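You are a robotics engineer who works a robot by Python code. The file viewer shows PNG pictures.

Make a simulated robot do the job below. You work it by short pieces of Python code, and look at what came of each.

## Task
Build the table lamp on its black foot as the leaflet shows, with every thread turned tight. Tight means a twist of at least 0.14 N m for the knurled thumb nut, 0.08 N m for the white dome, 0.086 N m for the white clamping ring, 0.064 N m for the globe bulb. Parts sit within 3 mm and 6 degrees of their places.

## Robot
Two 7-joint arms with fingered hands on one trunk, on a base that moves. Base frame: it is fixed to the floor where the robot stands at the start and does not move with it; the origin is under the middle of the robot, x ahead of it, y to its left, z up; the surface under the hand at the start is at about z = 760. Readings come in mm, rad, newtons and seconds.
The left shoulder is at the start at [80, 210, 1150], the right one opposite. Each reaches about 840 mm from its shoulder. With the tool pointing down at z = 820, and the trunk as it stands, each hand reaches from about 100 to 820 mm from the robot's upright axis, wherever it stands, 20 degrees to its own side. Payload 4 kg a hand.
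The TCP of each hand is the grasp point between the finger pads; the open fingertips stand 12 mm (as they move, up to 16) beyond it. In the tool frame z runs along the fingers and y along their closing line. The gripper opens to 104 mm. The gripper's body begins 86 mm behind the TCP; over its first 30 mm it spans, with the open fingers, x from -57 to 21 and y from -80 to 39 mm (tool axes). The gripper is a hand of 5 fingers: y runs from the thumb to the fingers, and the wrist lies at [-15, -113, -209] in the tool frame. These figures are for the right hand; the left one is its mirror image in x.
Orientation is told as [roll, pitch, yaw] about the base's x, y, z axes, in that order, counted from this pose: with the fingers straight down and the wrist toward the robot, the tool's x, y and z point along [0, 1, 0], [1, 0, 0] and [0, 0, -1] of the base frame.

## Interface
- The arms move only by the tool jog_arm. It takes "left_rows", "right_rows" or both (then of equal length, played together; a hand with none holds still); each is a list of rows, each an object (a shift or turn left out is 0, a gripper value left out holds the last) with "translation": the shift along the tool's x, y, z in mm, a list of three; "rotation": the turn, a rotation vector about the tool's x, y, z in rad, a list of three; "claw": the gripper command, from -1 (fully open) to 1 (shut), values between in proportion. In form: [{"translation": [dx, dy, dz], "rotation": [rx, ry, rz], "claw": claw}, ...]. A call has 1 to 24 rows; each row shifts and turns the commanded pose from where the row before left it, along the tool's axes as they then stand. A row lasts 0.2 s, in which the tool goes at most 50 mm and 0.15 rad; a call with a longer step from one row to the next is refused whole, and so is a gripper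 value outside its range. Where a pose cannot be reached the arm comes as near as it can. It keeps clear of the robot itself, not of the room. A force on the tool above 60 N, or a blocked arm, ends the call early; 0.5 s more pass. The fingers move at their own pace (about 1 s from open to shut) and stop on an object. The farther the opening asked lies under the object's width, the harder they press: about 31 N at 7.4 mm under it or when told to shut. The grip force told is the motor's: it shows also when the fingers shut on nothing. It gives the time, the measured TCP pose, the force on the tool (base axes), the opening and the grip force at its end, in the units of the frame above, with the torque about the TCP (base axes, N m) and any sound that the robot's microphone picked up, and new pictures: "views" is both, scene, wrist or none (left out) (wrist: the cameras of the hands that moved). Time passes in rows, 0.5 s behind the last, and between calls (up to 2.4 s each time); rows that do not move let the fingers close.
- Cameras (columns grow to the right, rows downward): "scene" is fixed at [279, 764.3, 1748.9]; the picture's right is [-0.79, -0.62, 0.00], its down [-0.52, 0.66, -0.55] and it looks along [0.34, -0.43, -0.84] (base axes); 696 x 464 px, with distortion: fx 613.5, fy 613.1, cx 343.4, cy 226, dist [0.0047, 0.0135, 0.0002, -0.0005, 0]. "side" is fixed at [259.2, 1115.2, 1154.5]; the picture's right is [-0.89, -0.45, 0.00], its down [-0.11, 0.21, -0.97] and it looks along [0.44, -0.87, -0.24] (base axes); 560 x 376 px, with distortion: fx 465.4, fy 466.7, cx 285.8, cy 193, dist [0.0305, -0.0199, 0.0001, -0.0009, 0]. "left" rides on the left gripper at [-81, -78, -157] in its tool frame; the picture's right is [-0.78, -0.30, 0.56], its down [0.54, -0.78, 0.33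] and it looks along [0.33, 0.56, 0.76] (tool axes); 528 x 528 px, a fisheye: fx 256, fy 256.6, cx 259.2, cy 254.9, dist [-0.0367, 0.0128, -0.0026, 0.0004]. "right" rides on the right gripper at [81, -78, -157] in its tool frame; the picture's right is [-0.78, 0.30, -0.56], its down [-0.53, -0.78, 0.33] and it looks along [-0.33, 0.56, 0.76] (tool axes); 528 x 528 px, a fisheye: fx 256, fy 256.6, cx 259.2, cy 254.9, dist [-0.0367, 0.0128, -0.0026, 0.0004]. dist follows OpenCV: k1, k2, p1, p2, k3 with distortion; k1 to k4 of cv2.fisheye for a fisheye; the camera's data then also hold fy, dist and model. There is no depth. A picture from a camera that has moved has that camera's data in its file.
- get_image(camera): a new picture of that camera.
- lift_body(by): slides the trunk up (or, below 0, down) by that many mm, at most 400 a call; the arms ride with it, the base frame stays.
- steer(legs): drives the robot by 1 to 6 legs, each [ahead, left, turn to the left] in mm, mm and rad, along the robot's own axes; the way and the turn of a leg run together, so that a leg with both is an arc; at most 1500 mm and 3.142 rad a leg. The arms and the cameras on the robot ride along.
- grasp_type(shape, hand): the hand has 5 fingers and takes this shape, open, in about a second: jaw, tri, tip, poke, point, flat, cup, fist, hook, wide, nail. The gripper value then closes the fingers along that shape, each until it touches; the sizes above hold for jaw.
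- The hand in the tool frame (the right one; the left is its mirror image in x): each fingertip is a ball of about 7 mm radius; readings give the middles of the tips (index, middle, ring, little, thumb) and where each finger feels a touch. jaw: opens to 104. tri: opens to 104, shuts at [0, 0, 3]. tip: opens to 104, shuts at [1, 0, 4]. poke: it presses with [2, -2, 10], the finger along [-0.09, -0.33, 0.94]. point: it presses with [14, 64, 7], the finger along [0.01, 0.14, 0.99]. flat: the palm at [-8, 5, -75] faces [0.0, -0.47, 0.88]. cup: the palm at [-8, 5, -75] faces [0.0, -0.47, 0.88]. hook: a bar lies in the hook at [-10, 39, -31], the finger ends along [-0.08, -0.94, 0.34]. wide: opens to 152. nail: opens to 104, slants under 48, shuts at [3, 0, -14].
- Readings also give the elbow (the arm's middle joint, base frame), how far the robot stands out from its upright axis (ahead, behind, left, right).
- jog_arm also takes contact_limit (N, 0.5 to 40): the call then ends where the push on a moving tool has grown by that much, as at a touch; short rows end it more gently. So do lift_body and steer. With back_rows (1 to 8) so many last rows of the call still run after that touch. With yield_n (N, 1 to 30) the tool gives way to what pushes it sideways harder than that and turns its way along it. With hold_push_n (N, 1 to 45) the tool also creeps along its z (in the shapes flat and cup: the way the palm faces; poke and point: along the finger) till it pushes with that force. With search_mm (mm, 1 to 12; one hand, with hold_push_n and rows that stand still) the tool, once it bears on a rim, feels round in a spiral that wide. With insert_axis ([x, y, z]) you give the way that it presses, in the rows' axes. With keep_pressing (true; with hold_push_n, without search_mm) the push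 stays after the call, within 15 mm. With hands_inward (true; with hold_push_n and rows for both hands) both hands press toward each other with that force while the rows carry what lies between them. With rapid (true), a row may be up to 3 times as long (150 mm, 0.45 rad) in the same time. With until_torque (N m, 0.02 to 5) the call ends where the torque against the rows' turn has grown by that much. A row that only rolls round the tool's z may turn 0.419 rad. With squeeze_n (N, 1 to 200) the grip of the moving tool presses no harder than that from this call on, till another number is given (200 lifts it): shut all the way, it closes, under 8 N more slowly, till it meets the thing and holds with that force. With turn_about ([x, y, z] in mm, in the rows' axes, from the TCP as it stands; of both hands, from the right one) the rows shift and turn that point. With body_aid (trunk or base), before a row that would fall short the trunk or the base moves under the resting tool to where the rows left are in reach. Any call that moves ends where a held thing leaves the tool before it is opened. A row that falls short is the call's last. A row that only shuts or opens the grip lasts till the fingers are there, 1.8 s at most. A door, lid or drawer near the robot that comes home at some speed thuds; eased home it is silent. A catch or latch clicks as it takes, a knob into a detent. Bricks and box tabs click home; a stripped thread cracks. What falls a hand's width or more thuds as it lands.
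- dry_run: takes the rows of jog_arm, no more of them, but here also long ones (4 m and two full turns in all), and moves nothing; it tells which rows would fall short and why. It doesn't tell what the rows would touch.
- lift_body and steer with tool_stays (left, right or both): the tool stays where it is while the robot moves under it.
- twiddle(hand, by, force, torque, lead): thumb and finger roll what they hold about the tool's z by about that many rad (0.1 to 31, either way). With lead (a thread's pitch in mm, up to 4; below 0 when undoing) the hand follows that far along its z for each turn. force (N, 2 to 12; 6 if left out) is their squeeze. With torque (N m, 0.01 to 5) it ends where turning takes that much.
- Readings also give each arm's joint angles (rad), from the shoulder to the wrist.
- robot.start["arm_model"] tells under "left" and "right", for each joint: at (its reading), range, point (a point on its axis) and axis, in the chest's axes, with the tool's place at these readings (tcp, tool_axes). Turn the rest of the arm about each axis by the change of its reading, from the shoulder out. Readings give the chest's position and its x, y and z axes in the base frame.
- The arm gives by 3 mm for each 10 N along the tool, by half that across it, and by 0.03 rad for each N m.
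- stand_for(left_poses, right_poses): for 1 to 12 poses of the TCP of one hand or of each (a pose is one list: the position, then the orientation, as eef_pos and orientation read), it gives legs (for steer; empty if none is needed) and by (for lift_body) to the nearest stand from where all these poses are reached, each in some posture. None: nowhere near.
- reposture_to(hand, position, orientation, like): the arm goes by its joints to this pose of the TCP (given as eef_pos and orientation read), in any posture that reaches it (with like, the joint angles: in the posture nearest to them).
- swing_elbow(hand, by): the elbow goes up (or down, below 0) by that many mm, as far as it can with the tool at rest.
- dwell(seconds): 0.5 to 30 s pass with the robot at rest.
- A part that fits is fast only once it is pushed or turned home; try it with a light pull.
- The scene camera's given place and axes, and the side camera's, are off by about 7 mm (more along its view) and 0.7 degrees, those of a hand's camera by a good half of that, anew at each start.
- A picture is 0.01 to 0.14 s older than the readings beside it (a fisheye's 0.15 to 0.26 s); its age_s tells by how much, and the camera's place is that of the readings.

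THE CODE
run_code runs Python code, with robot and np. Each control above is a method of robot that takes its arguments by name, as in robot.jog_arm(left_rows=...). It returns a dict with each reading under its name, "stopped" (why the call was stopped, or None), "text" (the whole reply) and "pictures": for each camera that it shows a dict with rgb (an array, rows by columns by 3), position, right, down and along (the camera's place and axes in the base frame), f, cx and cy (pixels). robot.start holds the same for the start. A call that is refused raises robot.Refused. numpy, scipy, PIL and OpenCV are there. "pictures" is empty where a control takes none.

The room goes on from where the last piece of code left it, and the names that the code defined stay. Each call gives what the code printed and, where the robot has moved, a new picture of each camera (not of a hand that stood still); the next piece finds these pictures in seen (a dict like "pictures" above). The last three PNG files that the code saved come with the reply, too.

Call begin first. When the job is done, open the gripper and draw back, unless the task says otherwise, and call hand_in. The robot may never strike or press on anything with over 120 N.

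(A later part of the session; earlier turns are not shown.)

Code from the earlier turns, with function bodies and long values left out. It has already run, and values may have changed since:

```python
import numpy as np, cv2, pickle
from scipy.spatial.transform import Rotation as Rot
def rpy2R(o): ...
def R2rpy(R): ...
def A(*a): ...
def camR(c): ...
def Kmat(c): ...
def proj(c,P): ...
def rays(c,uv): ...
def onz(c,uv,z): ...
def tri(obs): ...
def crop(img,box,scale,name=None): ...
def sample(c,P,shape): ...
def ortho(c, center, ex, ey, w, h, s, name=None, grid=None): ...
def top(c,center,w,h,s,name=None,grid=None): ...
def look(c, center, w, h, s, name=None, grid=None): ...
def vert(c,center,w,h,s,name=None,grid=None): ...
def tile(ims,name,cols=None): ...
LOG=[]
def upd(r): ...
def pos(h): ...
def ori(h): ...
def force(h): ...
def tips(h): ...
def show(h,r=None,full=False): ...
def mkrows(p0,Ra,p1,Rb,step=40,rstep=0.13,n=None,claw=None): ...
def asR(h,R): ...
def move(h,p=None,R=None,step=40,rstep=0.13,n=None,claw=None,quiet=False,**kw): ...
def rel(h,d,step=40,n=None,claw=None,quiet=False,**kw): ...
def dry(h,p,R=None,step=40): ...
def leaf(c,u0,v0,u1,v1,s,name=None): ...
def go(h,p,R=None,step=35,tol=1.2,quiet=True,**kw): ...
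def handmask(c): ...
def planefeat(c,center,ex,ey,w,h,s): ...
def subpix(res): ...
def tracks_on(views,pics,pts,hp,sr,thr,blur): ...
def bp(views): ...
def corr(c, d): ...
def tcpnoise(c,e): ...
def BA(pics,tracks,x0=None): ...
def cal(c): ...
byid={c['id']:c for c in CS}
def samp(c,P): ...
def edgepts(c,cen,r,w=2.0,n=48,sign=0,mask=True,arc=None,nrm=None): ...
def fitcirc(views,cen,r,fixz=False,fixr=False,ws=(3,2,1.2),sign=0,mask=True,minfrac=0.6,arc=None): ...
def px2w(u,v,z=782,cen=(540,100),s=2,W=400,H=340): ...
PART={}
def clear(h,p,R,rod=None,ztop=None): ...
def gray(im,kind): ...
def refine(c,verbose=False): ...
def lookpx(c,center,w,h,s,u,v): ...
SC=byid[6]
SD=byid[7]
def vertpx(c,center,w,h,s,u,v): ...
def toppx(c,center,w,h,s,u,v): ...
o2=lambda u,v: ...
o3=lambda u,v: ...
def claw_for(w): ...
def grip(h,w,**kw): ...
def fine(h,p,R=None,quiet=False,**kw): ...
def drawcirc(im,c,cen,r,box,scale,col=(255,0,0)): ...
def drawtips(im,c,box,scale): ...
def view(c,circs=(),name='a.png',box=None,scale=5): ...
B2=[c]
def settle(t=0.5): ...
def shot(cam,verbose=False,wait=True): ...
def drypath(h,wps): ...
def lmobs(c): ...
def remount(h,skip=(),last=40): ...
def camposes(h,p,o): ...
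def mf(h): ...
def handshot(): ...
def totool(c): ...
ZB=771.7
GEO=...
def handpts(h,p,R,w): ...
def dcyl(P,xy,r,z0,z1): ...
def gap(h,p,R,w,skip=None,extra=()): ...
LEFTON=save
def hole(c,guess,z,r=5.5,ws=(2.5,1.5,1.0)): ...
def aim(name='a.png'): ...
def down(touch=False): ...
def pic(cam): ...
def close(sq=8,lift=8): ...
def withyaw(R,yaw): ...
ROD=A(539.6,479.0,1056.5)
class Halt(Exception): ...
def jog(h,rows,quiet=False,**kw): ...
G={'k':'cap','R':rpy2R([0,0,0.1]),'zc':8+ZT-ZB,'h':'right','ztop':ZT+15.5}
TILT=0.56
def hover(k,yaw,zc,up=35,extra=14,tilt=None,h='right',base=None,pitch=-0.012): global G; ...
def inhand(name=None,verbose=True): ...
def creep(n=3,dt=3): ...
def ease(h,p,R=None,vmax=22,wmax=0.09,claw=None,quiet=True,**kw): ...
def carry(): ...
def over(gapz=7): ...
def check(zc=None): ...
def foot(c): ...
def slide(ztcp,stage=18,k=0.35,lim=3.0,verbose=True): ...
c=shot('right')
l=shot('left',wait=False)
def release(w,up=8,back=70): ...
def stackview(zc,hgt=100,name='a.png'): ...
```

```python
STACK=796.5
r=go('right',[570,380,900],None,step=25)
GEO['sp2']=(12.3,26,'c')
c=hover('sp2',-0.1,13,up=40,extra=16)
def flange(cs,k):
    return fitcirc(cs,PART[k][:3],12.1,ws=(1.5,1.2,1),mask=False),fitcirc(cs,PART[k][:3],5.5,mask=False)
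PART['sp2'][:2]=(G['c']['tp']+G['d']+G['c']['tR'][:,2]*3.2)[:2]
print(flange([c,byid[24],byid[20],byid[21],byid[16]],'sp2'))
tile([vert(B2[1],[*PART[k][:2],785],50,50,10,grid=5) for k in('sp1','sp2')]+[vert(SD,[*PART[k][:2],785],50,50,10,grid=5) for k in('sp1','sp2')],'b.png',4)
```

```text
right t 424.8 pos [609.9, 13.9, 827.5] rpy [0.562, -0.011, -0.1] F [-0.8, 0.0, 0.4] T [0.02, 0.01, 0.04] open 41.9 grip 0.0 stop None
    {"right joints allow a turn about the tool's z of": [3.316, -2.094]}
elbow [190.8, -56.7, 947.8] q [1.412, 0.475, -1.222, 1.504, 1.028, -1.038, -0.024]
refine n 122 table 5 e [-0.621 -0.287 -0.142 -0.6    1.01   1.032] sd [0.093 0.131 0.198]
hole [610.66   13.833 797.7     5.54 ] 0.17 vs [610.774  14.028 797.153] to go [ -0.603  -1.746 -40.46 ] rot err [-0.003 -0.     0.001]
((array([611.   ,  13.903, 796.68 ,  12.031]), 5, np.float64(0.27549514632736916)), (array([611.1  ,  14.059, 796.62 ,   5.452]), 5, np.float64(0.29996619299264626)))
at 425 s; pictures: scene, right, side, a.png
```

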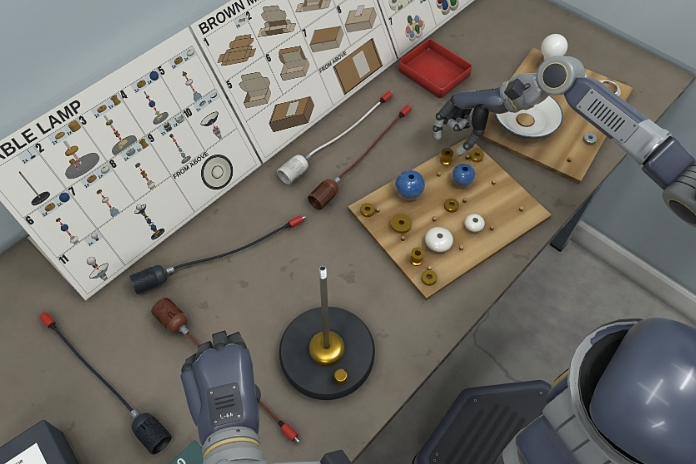

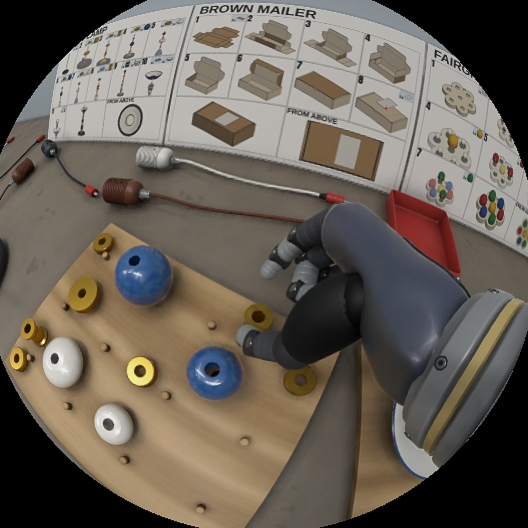

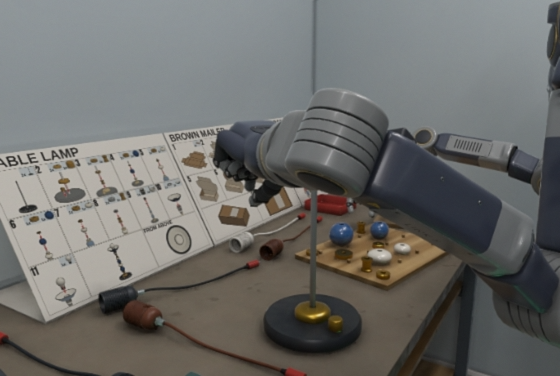

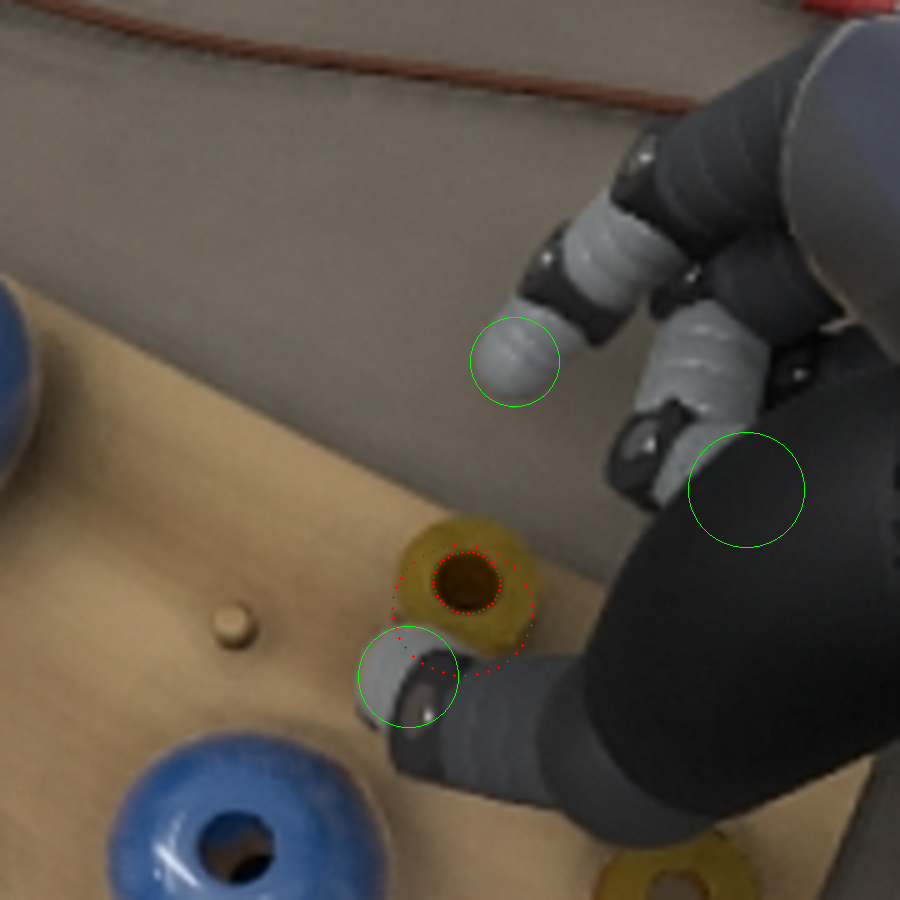

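```python
print(LEFTON)
print([(y,)+gap('right',[*PART['sp2'][:2],ZB+13+2.7],[TILT,0,y],38,'sp2') for y in (-0.3,-0.1,0.1,0.3,0.5,0.7,0.9)])
ims=[]
for k in('sp1','sp2'):
    for c in (B2[1],byid[19],byid[17],LOG[0]): 
        c=SC if c is LOG[0] else c
        ims.append(vert(c,[*PART[k][:2],785],40,70,6,grid=5))
tile(ims,'spools.png',8)
```

```text
{'sp1', 'sp2', 'bigB', 'dA', 'wide', 'smB', 'dC', 'dD', 'dB', 'smW', 'bigW'}
[(-0.3, np.float64(0.9), 'smB'), (-0.1, np.float64(4.9), 'smB'), (0.1, np.float64(8.6), 'smB'), (0.3, np.float64(12.5), 'peg10'), (0.5, np.float64(9.4), 'peg10'), (0.7, np.float64(7.9), 'peg10'), (0.9, np.float64(8.0), 'peg10')]
at 425 s; pictures: spools.png
```

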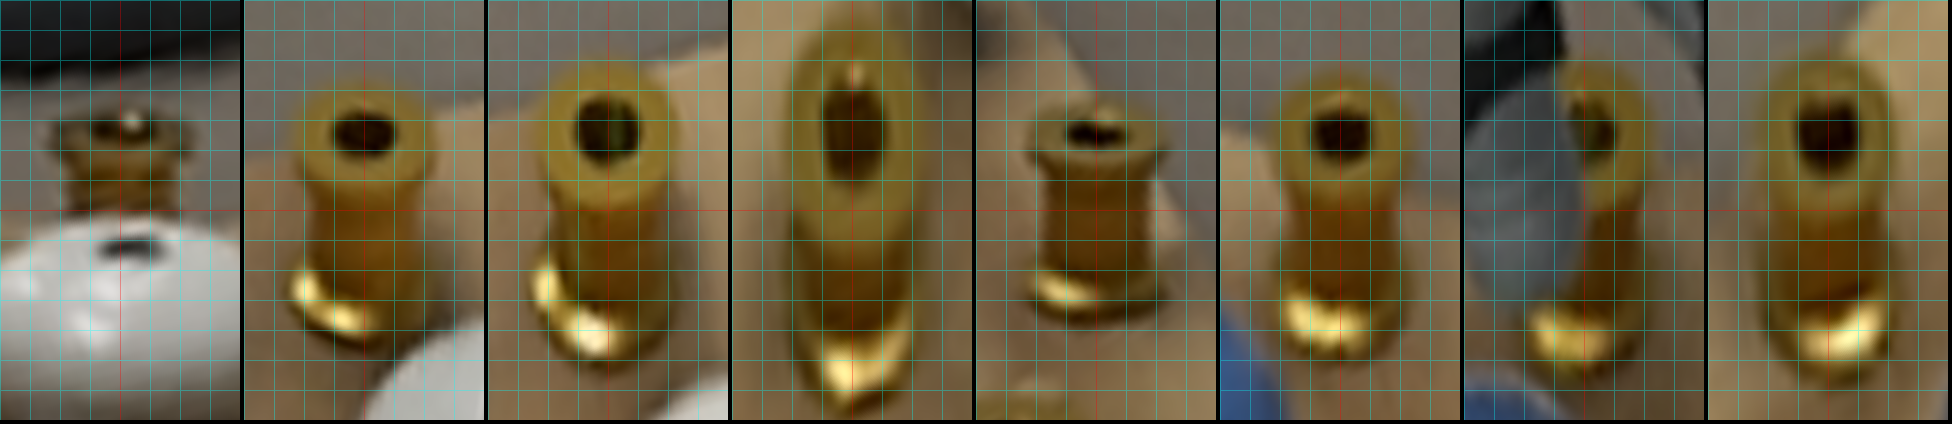

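```python
PART['sp2'][:3]=610.7,13.9,797.7
def hover(k,yaw,zc,up=35,extra=14,tilt=None,h='right',base=None,pitch=-0.012):
    global G
    tilt=TILT if tilt is None else tilt; base=ZB if base is None else base
    R=rpy2R([tilt,pitch,yaw]); r0,hh,_=GEO[k]; tgt=A(*PART[k][:2],base+zc)-R[:,2]*3.2
    print('gap',gap(h,tgt,R,2*r0+extra,k))
    G={'k':k,'R':R,'zc':zc+base-ZB,'h':h,'ztop':base+hh,'hh':hh}
    p=pos(h); zs=max(890,tgt[2]+up)
    if np.linalg.norm(p[:2]-tgt[:2])>15:
        if p[2]<zs-5: go(h,[p[0],p[1],zs],step=25)
        r=ease(h,[tgt[0],tgt[1],zs],R,vmax=40,wmax=0.14,claw=claw_for(2*r0+extra))
    r=ease(h,tgt+A(0,0,up),R,claw=claw_for(2*r0+extra)); show(h); print('elbow',r[h+'_elbow'],'q',r[h+'_joint angles'])
    return aim()
def finish_aim():
    d=G['d']
    if np.linalg.norm(d)>0.6: rel(G['h'],d,n=1,quiet=True); aim()
c=hover('sp2',0.3,13,up=40,extra=14)
c=down(False); finish_aim()
close(10,4); ims=creep(1,3)
```

```text
gap (np.float64(11.1), 'peg10')
right t 427.4 pos [612.5, 10.8, 826.3] rpy [0.557, -0.013, 0.301] F [-0.4, 0.3, 0.4] T [0.03, 0.0, -0.01] open 37.0 grip 0.0 stop None
    {"right joints allow a turn about the tool's z of": [2.967, -1.047]}
elbow [237.5, -99.6, 979.4] q [1.189, 0.695, -1.127, 1.215, 1.395, -1.204, -0.443]
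refine n 114 table 4 e [-0.059  0.944  0.716 -0.692  0.562  0.769] sd [0.178 0.15  0.212]
hole [610.784  13.836 797.7     5.464] 0.13 vs [610.7  13.9 797.7] to go [ -1.696   1.082 -39.091] rot err [ 0.    -0.001 -0.001]
refine n 94 table 5 e [-0.183  0.983  0.29   0.711 -0.801 -0.55 ] sd [0.218 0.162 0.216]
hole [610.788  14.02  797.7     5.6  ] 0.1 vs [610.7  13.9 797.7] to go [ 0.079  1.609 -4.683] rot err [ 0.001 -0.     0.   ]
right t 431.6 pos [612.3, 13.2, 786.2] rpy [0.559, -0.012, 0.299] F [-0.1, -0.6, 0.4] T [-0.02, 0.01, -0.03] open 37.0 grip 0.0 stop None
    {"right joints allow a turn about the tool's z of": [2.793, -0.873]}
refine n 92 table 5 e [-0.29   0.164 -0.085  0.209 -1.383 -0.306] sd [0.225 0.162 0.217]
hole [610.595  14.03  797.7     5.546] 0.1 vs [610.7  13.9 797.7] to go [-0.322 -1.516 -0.045] rot err [ 0.001 -0.001  0.   ]
refine n 91 table 5 e [ 0.299 -0.054 -0.415 -1.161  0.432 -1.151] sd [0.227 0.164 0.216]
hole [610.61   13.983 797.7     5.57 ] 0.09 vs [610.7  13.9 797.7] to go [-0.305  0.662  0.497] rot err [ 0.001 -0.     0.   ]
right t 434.7 pos [611.6, 11.1, 785.6] rpy [0.558, -0.01, 0.3] F [0.2, -0.2, -0.1] T [-0.01, 0.02, 0.0] open 12.8 grip 10.0 stop None
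    {'left_mean force': [-0.12, 0.34, 0.02], 'right_mean force': [-0.06, 0.05, 0.16], 'right_touch': [[1.3, 7.5, 4.2], None, None, None, [1.9, -9.2, 2.8]], "right joints allow a turn about the tool's z of": [2.793, -0.873]}
closed: hole local [ 8.402  0.077 -7.561] [610.36   14.737 797.7     5.694] [ 0.04 -0.01  0.47] 9.8
lifted [612.3  11.8 790.6] [ 0.33 -0.2  -0.44] 13.2 10.5 [[1.3, 7.9, 3.8], None, None, None, [0.8, -10.3, 2.9]]
t 437.8 in hand [ 8.398  0.122 -7.563] r 5.69 e 0.19 world [610.464  14.901 802.103] tp [611.382  11.937 791.235] open 13.2 9.9
    [-0.08, 0.0, -0.36] [[1.1, 8.3, 3.7], None, None, None, [1.5, -9.4, 3.8]]
t 441.4 in hand [ 8.492 -0.012 -7.506] r 5.71 e 0.15 world [610.403  14.994 802.036] tp [611.483  11.964 791.168] open 12.4 10.5
at 441 s; pictures: scene, right, side, a.png
```

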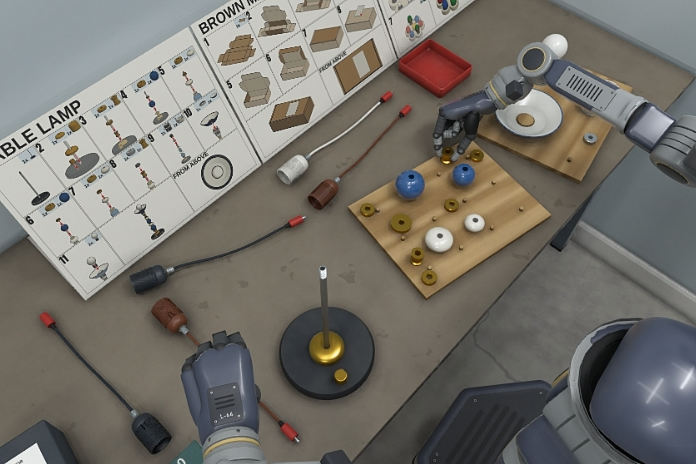

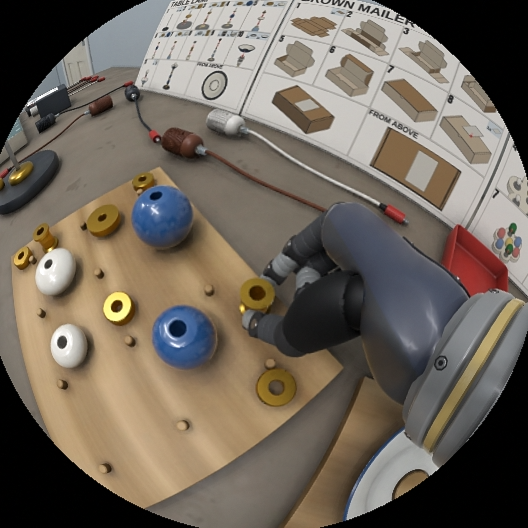

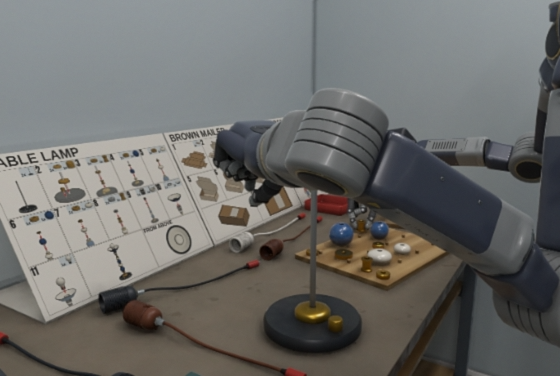

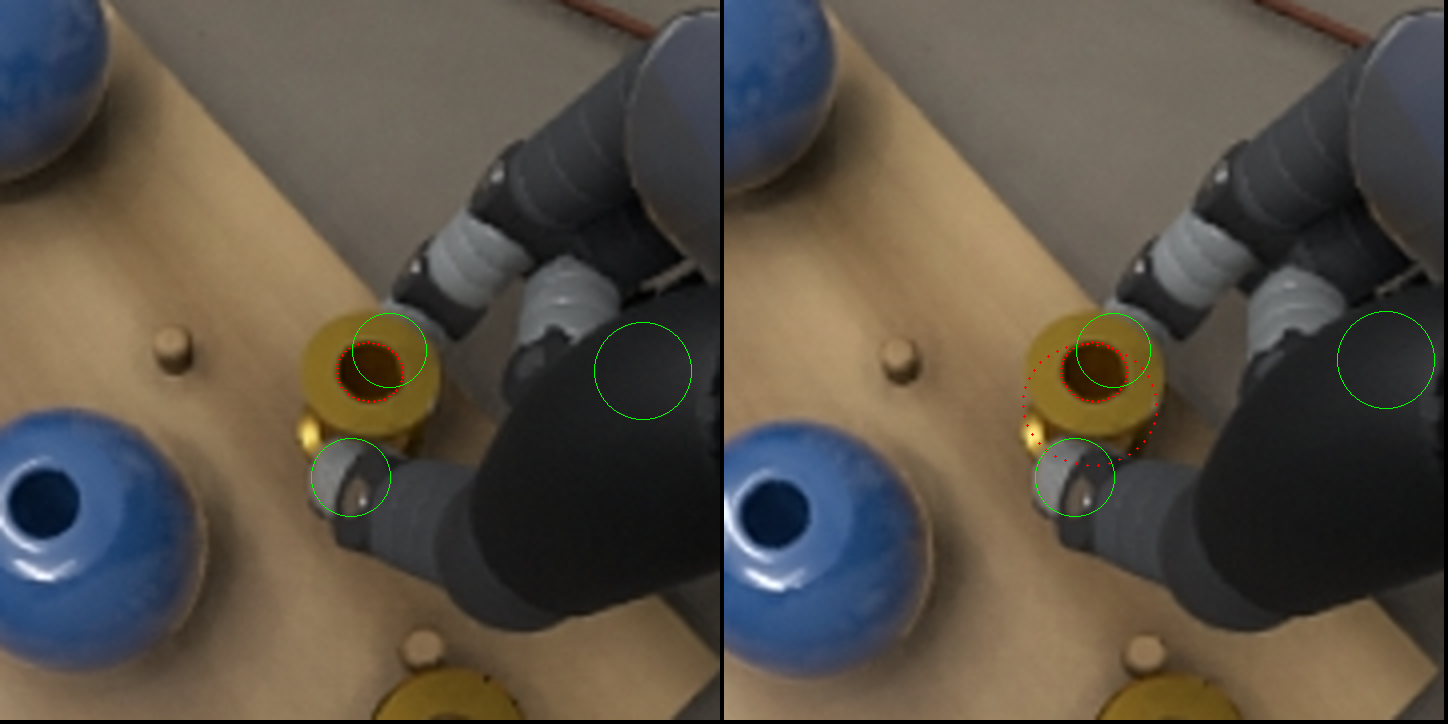

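```python
LEFTON.discard('sp2')
def align(tol=0.45):
    for i in range(3):
        fx,e=foot(G['c']); ref=ROD[:2] if fx is None or e>0.35 else 0.5*(ROD[:2]+fx[:2]-A(0.15,0.3))
        d=ref-G['hole'][:2]; print('foot',fx,'d',d)
        if np.linalg.norm(d)<tol: break
        rel('right',[0.85*d[0],0.85*d[1],-0.5],n=2,quiet=True); check()
carry(); d=over(7); align()
```

```text
t 449.8 in hand [ 8.713  0.297 -7.361] r 5.76 e 0.1 world [587.99  354.06  902.352] tp [589.35  350.906 891.472] open 12.4 9.9
t 454.1 in hand [ 8.961  1.971 -7.184] r 5.45 e 0.15 world [ 569.884  394.238 1123.434] tp [ 569.84   390.075 1112.549] open 12.2 10.2
[451.1, -2.3, 1097.8]
right t 458.3 pos [539.3, 476.0, 1077.7] rpy [0.557, -0.012, 0.447] F [0.2, 0.4, -0.3] T [-0.02, 0.0, 0.0] open 12.1 grip 9.5 stop None
    {'right_touch': [[2.7, 8.7, 6.0], None, None, None, [2.0, -9.1, 3.4]], "right joints allow a turn about the tool's z of": [2.269, -2.618]}
[463.4, 54.5, 1094.7]
t 458.8 in hand [ 9.09   1.473 -7.113] r 5.59 e 0.11 world [ 539.164  478.749 1088.253] tp [ 539.656  474.603 1077.392] open 12.1 10.2
rod - bore [  0.436   0.251 -31.753]
grid centre z 1060
foot [539.966 479.12  778.5    79.519] d [0.544 0.161]
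t 459.9 in hand [ 9.559  1.679 -6.819] r 5.54 e 0.18 world [ 538.795  479.554 1087.718] tp [ 539.335  474.816 1076.858] open 12.5 10.1
rod - bore [  0.805  -0.554 -31.218]
grid centre z 1060
foot [539.988 479.503 778.5    79.55 ] d [ 0.924 -0.453]
t 461.0 in hand [ 9.385  1.135 -6.936] r 5.53 e 0.11 world [ 539.788  478.821 1088.044] tp [ 540.701  474.506 1077.18 ] open 12.6 10.1
rod - bore [ -0.188   0.179 -31.544]
grid centre z 1060
foot [539.867 479.24  778.5    79.762] d [-0.129  0.149]
at 461 s; pictures: scene, right, side, b.png, a.png
```

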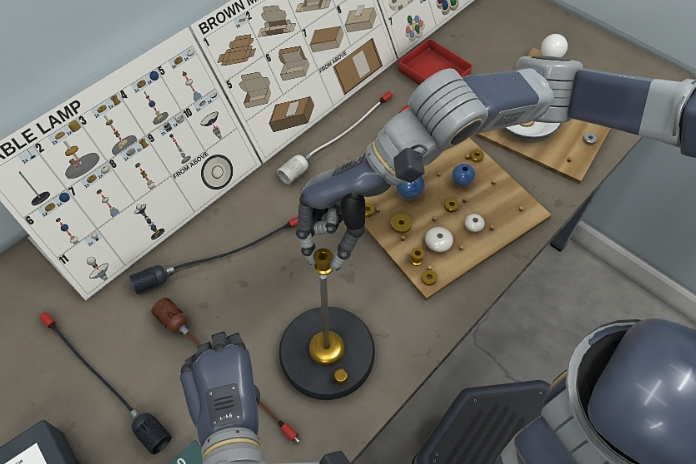

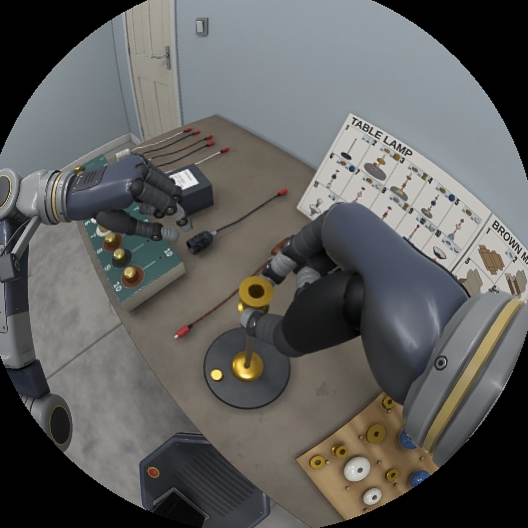

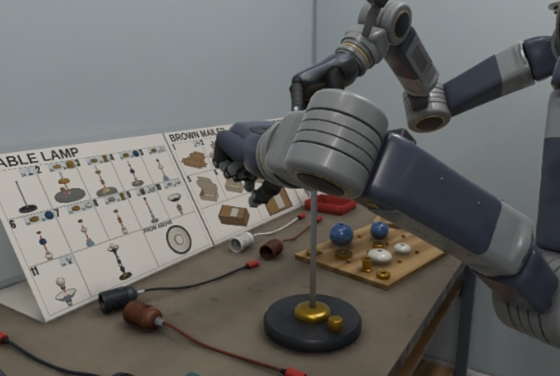

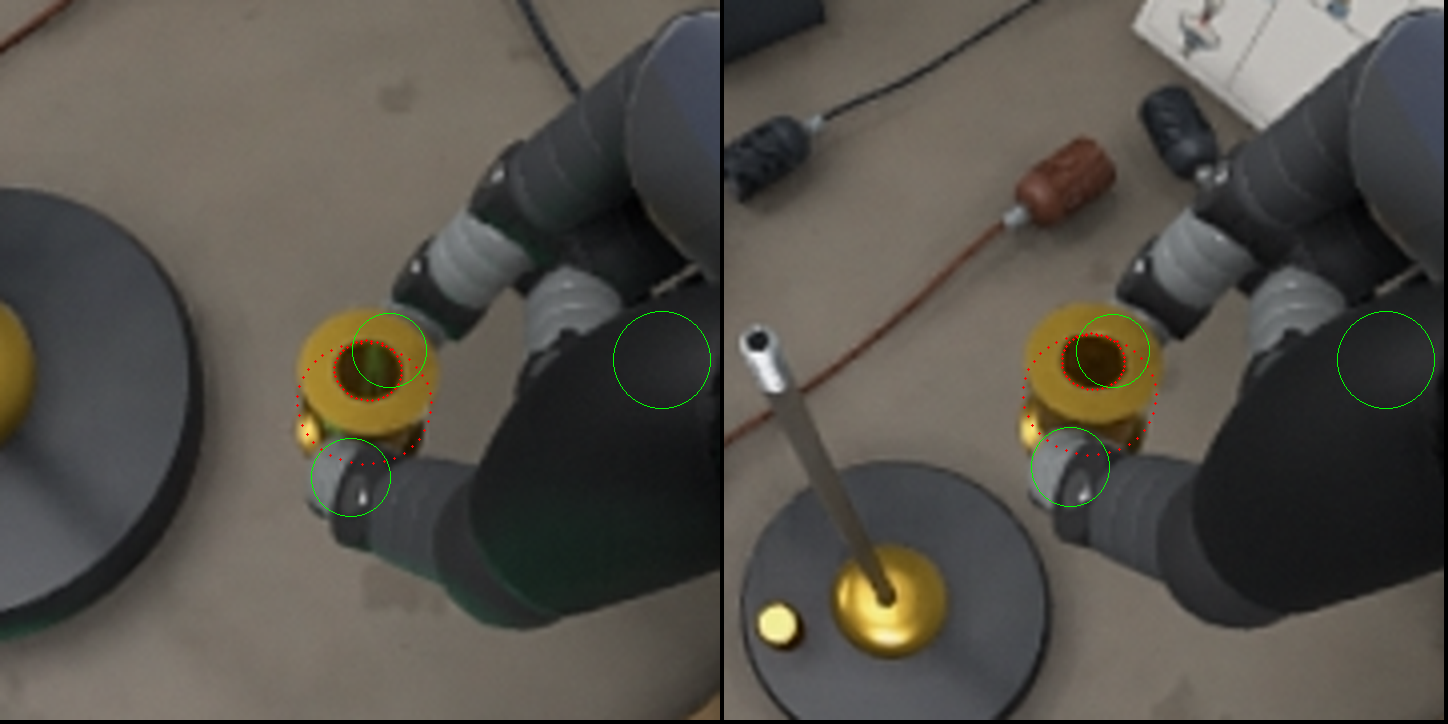

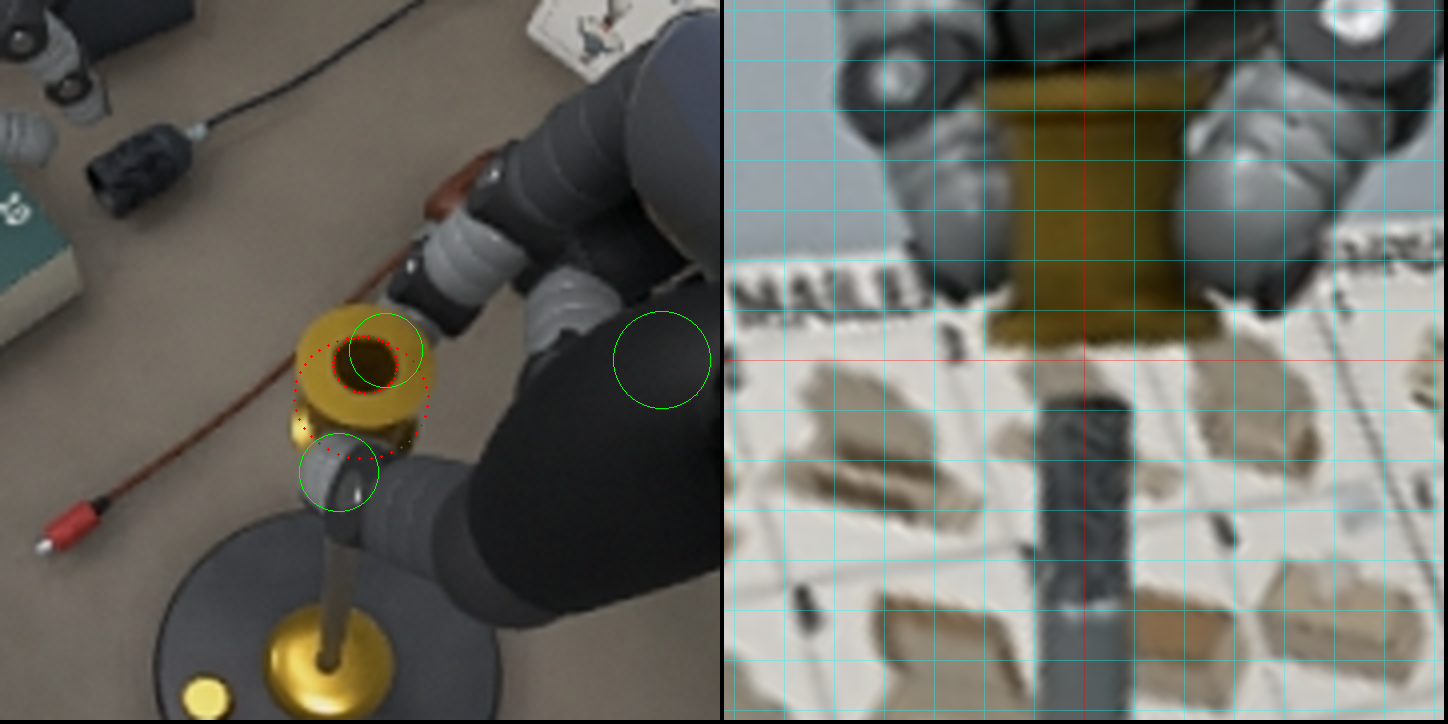

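```python
def turn_about(h,P,rv,shift=(0,0,0),n=2):
    R=ori(h); Q=Rot.from_rotvec(rv).as_matrix(); off=G['c']['tp']-np.array(P); d=Q@off-off+np.array(shift)
    return jog(h,mkrows(np.zeros(3),R,d,Q@R,n=n),quiet=True)
def leftaxes():
    v=(ROD-G['l']['position'])*A(1,1,0); v/=np.linalg.norm(v); return np.cross(v,[0,0,1.]),v
e,v=leftaxes(); print(e,v)
turn_about('right',G['hole'],np.cross([0,0,1.],e)*0.05,shift=-0.3*e+A(0,0,-2)); d=check()
```

```text
[-0.746 -0.665  0.   ] [ 0.665 -0.746 -0.   ]
t 462.2 in hand [ 9.348  1.266 -6.853] r 5.67 e 0.1 world [ 540.498  479.291 1085.39 ] tp [ 541.747  475.354 1074.486] open 12.6 9.6
rod - bore [ -0.898  -0.291 -28.89 ]
grid centre z 1060
at 462 s; pictures: scene, right, side, a.png
```

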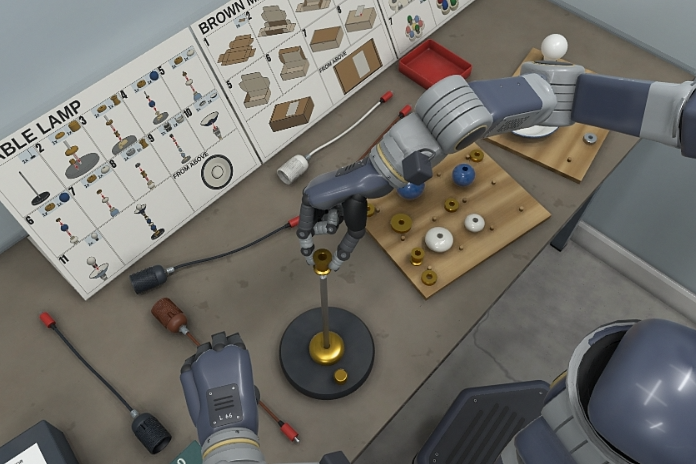

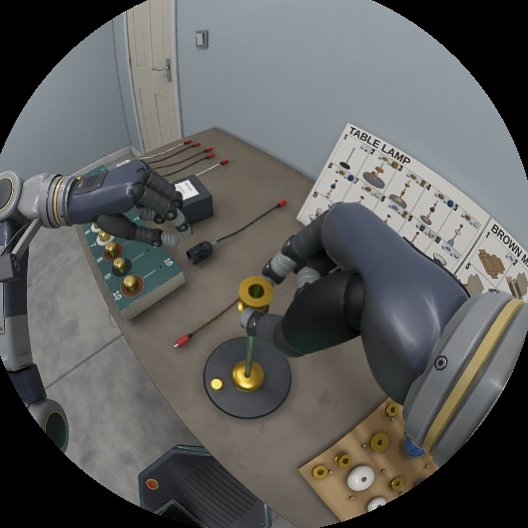

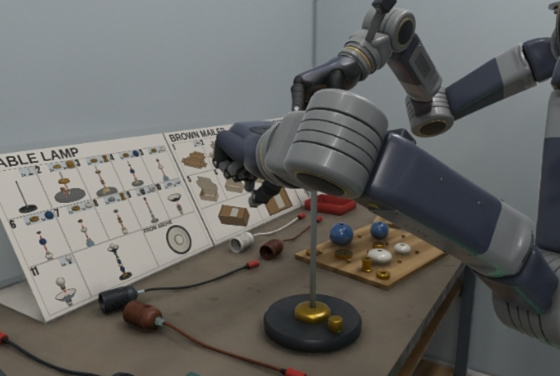

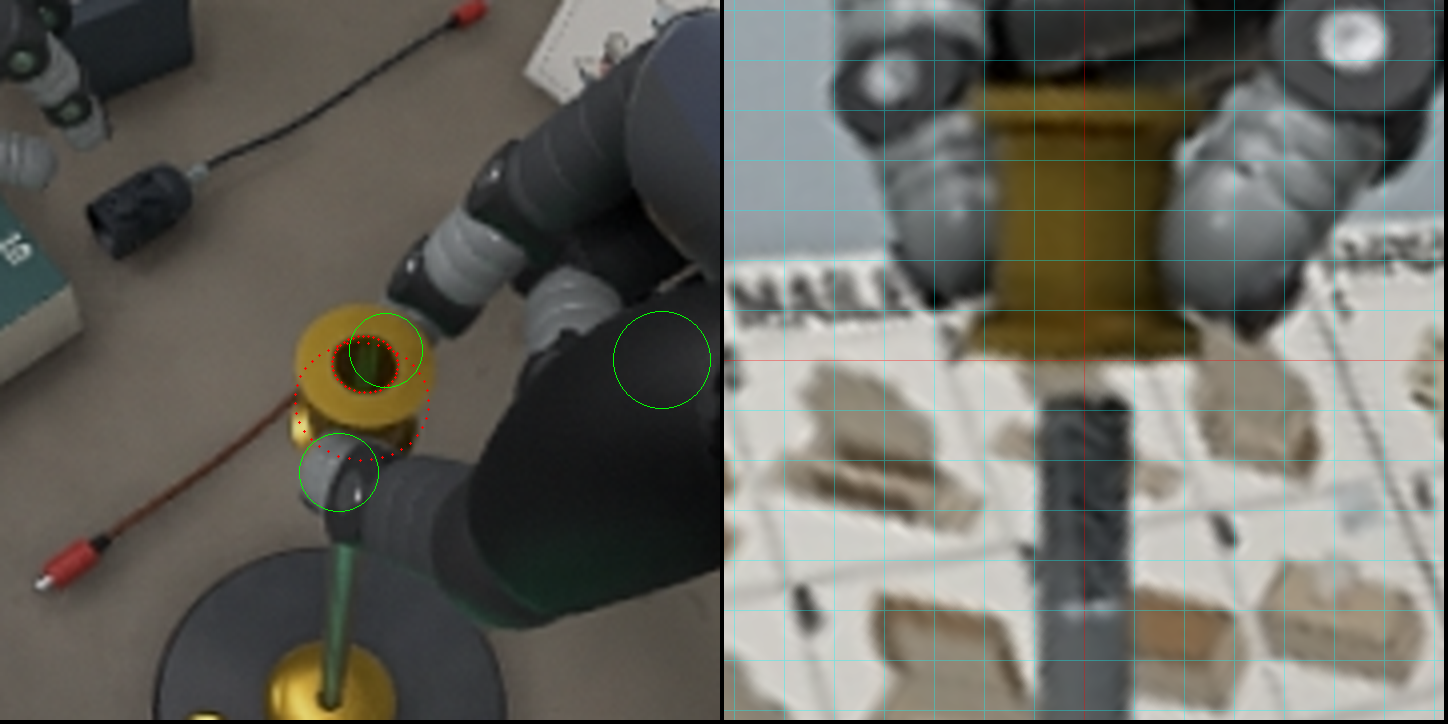

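```python
def thread(depth=None):
    z0=pos('right')[2]; gapz=G['hole'][2]-G['hh']-ROD[2]; depth=depth or gapz+min(G['hh'],14)+2
    r=rel('right',[0,0,-depth],step=max(1.0,depth/22),contact_limit=2.2,quiet=True); f=mf('right'); went=z0-pos('right')[2]-gapz
    print('in by',round(went,1),f); return went
def seat(w):
    # TCP height at which the part rests on the stack
    zt=STACK+G['hh']-(G['c']['tR']@G['hl'])[2]
    f=slide(zt+4,stage=22)
    r=rel('right',[0,0,-(pos('right')[2]-zt)-2],step=0.7,contact_limit=2,quiet=True); print('seat',zt,pos('right'),mf('right'))
    release(w); stackview(round((STACK+G['hh']/2)/10)*10)
went=thread()
if went>6: seat(40); STACK+=26
else: check()
```

```text
right t 466.8 pos [540.7, 475.1, 1058.6] rpy [0.578, -0.063, 0.444] F [2.1, 0.4, 0.0] T [0.02, -0.03, 0.02] open 12.6 grip 10.3 stop stopped in row 19 (right hand): the force on the tool changed by as much as was asked; the commanded pose now lies on the row's line, as far along as the tool got
    {'right_touch': [[2.5, 7.7, 4.3], None, None, None, [1.7, -9.3, 3.3]], "right joints allow a turn about the tool's z of": [2.618, -2.793], 'stopped in row 19 (right hand)': "the force on the tool changed by as much as was asked; the commanded pose now lies on the row's line, as far along as the tool got"}
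in by 13.8 [1.86 0.08 0.32]
[ 540.7  476.1 1049.9] [ 0.57  0.08 -0.54] stop  [0, 4]
[ 541.1  475.7 1028.9] [ 0.97 -0.87  1.11]   [0, 4]
[ 542.9  475.3 1005.6] [-0.86 -0.35 -0.1 ]   [0, 4]
[544.7 475.2 983.7] [-0.46  0.25 -0.45]   [0, 4]
[541.2 475.3 962. ] [2.12 0.32 1.33]   [0, 4]
[542.6 475.6 938.3] [-0.1  -0.2  -0.28]   [0, 4]
[542.7 475.6 917.2] [-0.08  0.06 -0.13]   [0, 4]
[542.4 474.6 896.4] [-0.28 -0.2  -0.04]   [0, 4]
[542.9 475.1 873.6] [-1.76  0.14  0.44]   [0, 4]
[543.4 474.7 851.4] [ 0.15  0.39 -0.44]   [0, 4]
[542.9 475.3 829.6] [ 0.15  0.28 -0.08]   [0, 4]
[543.7 475.2 814.9] [-0.89  1.2   1.02]   [0, 4]
seat 811.5960250019067 [542.6 475.5 810.5] [-0.07 -0.5   1.74]
right t 498.1 pos [543.2, 473.4, 809.8] rpy [0.579, -0.063, 0.445] F [0.5, 0.5, 1.0] T [0.01, 0.02, -0.03] open 39.6 grip 0.0 stop None
    {'left_mean force': [0.07, 0.21, 0.04], 'right_mean force': [0.09, 0.14, 0.38], "right joints allow a turn about the tool's z of": [2.269, -0.175]}
at 503 s; pictures: scene, right, side, a.png
```

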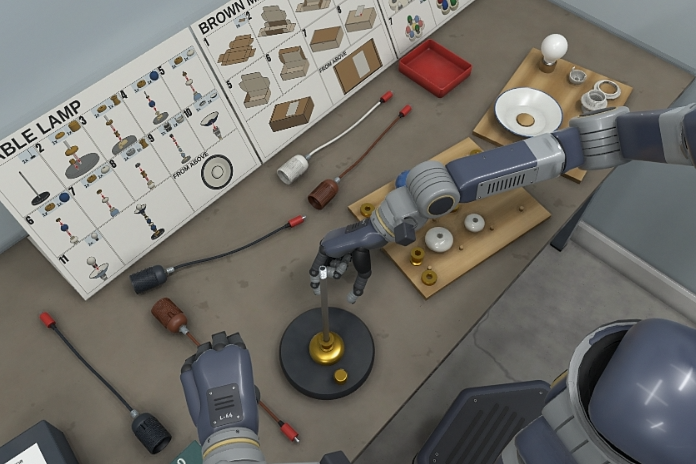

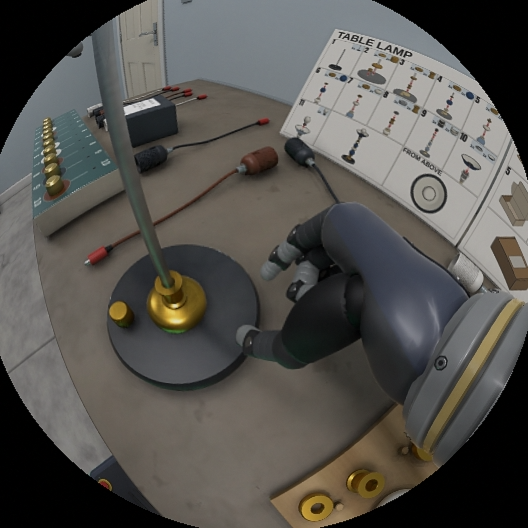

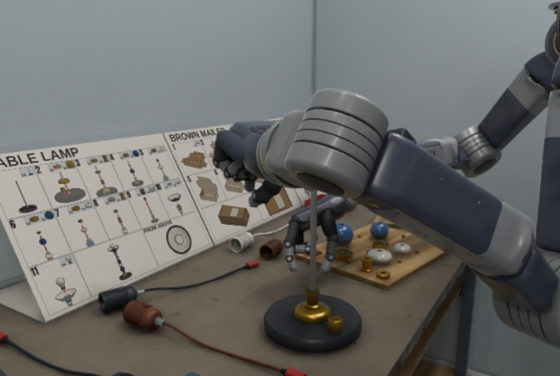

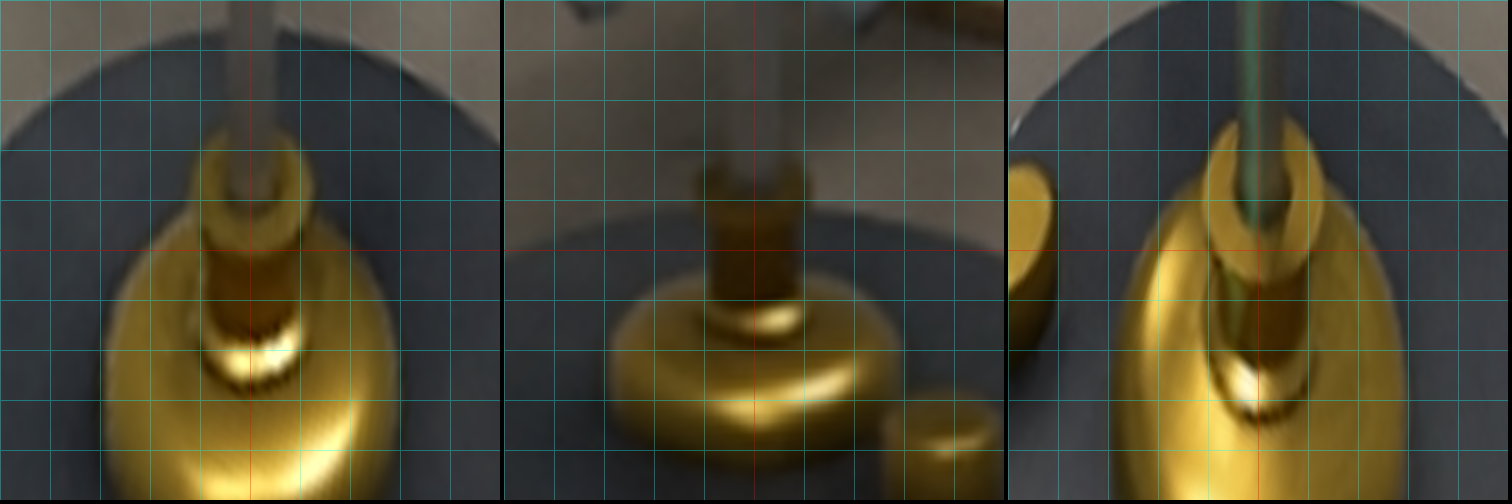

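```python
print([(y,)+gap('right',[*PART['wide'][:2],784.5],[TILT,0,y],52,'wide') for y in (0.8,0.9,1.0,1.1,1.2)])
c=hover('wide',1.0,10,up=45,extra=13,pitch=0.02)
c=down(True)
```

```text
[(0.8, np.float64(-0.0), 'bigB'), (0.9, np.float64(5.3), 'bigB'), (1.0, np.float64(10.9), 'bigB'), (1.1, np.float64(11.3), 'dA'), (1.2, np.float64(10.0), 'bigB')]
gap (np.float64(10.9), 'dA')
right t 508.3 pos [591.1, 196.9, 830.5] rpy [0.559, 0.024, 1.001] F [-0.6, -0.2, 0.3] T [0.05, 0.02, 0.02] open 52.6 grip 0.0 stop None
    {"right joints allow a turn about the tool's z of": [2.967, -0.873]}
elbow [363.0, -85.3, 1034.1] q [0.668, 0.927, -1.346, 1.054, 1.716, -1.248, -0.637]
refine n 47 table 5 e [-0.204  0.16   0.264 -0.263 -1.219 -2.772] sd [0.226 0.269 0.33 ]
hole [588.941 199.676 783.7     5.554] 0.11 vs [589.171 199.622 783.782] to go [ -0.761   1.659 -46.035] rot err [0.006 0.001 0.001]
refine n 37 table 5 e [-1.663  0.908 -1.128  1.492 -0.309 -0.046] sd [0.206 0.284 0.317]
hole [589.035 199.796 783.7     5.678] 0.1 vs [589.171 199.622 783.782] to go [-0.615  0.284 -4.716] rot err [0.006 0.001 0.   ]
right t 515.0 pos [590.3, 199.4, 785.0] rpy [0.558, 0.024, 1.0] F [0.1, -0.7, 0.5] T [0.03, -0.03, -0.04] open 52.8 grip 0.0 stop stopped in row 9 (right hand): the force on the tool changed by as much as was asked; the commanded pose now lies on the row's line, as far along as the tool got
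    {"right joints allow a turn about the tool's z of": [2.793, -0.698], 'stopped in row 9 (right hand)': "the force on the tool changed by as much as was asked; the commanded pose now lies on the row's line, as far along as the tool got"}
touch [590.3 199.4 785. ] [-0.03 -0.13  0.28]
refine n 36 table 5 e [-0.662  0.091 -0.773 -0.881 -1.068 -2.415] sd [0.214 0.285 0.318]
hole [589.022 199.68  783.7     5.704] 0.1 vs [589.171 199.622 783.782] to go [ 0.361 -0.92  -1.221] rot err [0.006 0.001 0.001]
at 516 s; pictures: scene, right, side, a.png
```

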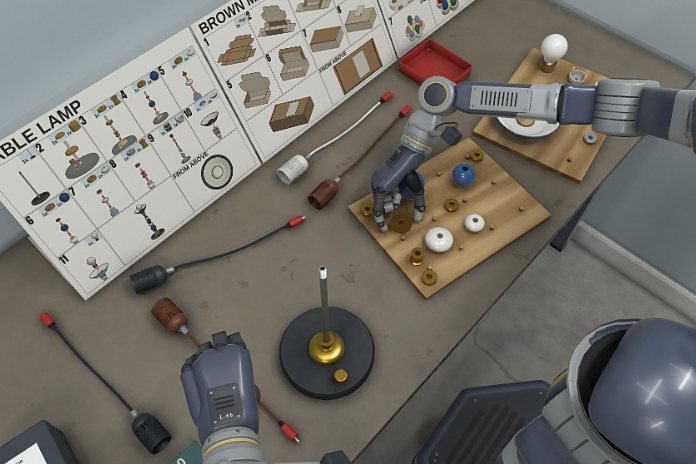

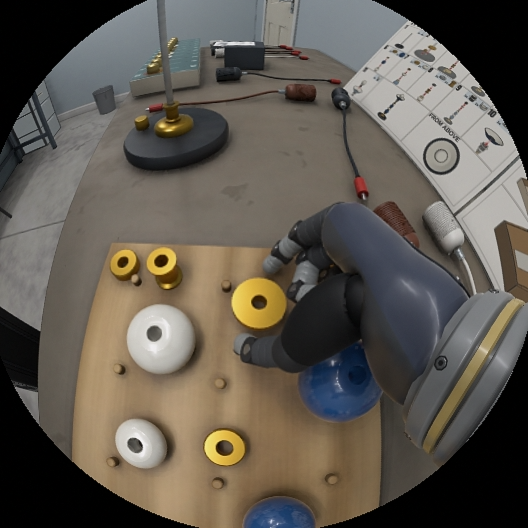

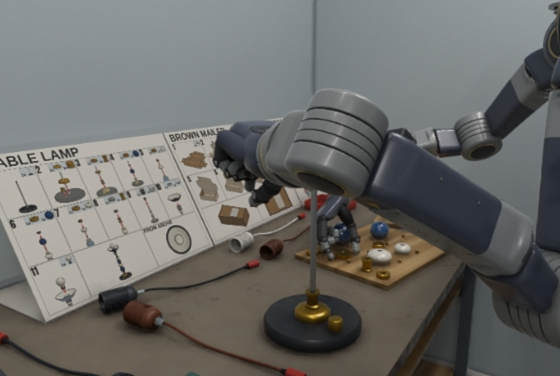

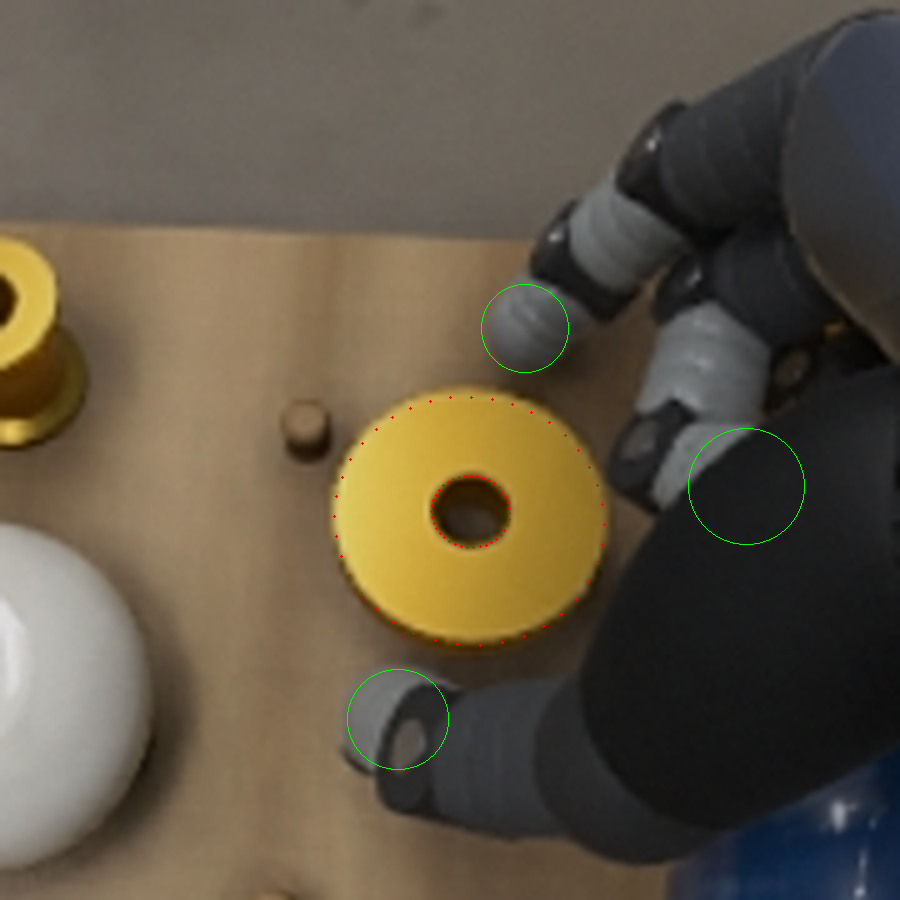

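```python
def normals(h='right',n=6):
    T=[];Q=[]
    for i in range(n):
        r=upd(robot.dwell(seconds=0.5)); t=r.get(h+'_touch')
        if t and t[0] and t[4]: T.append([t[0],t[4]]); Q.append(tips(h)[[0,4]])
    T=np.mean(T,0);Q=np.mean(Q,0); R=ori(h)
    print('touch',T.round(1).tolist(),'tips',Q.round(1).tolist(),'contact minus centre, height',((T-Q)@R.T)[:,2].round(2))
def shake(h='right'):
    R=ori(h); rows=[]
    for d in ([0,0,6],[0,0,-6],[0,0,6],[0,0,-6],[0,0,6],[0,0,-6],[0,0,0]): rows.append({'translation':(R.T@A(*d)).tolist()})
    jog(h,rows,quiet=True)
d=G['d']; r=rel('right',[d[0],d[1]*0.8,-1.2],n=2,quiet=True); print(mf('right'))
close(8,4); normals(); shake(); ims=creep(1,2); tile([ims[0]],'b.png')
```

```text
[0.05 0.43 2.69]
right t 519.0 pos [591.0, 198.5, 783.8] rpy [0.558, 0.021, 0.998] F [1.0, 1.5, 2.9] T [0.09, -0.09, -0.05] open 34.6 grip 8.4 stop None
    {'left_mean force': [-0.14, 0.04, -0.06], 'right_mean force': [0.46, 0.74, 3.25], 'right_touch': [[-1.9, 22.9, 6.1], None, None, None, [0.0, -19.5, 2.1]], "right joints allow a turn about the tool's z of": [2.793, -0.698]}
closed: hole local [0.216 1.779 1.511] [590.372 201.393 783.7     5.703] [1.17 0.99 3.71] 7.9
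lifted [590.5 198.5 788.2] [ 0.11  0.36 -0.17] 36.0 3.8 [[-0.1, 21.3, 3.9], None, None, None, [-0.1, -19.0, 3.3]]
t 522.1 in hand [0.283 1.455 1.562] r 5.64 e 0.1 world [590.209 200.276 786.903] tp [590.335 198.501 788.116] open 36.0 3.7
touch [[0.2, 20.7, 3.9], [-0.2, -18.9, 2.9]] tips [[0.3, 26.2, 3.1], [0.0, -24.9, 2.4]] contact minus centre, height [-0.65 -0.68]
    [0.08, -0.01, -0.34] [[-0.3, 21.2, 4.2], None, None, None, [0.3, -19.1, 2.9]]
t 529.2 in hand [0.263 1.458 1.549] r 5.64 e 0.1 world [590.549 200.538 787.502] tp [590.651 198.773 788.715] open 36.0 3.5
at 529 s; pictures: scene, right, side, a.png, b.png
```

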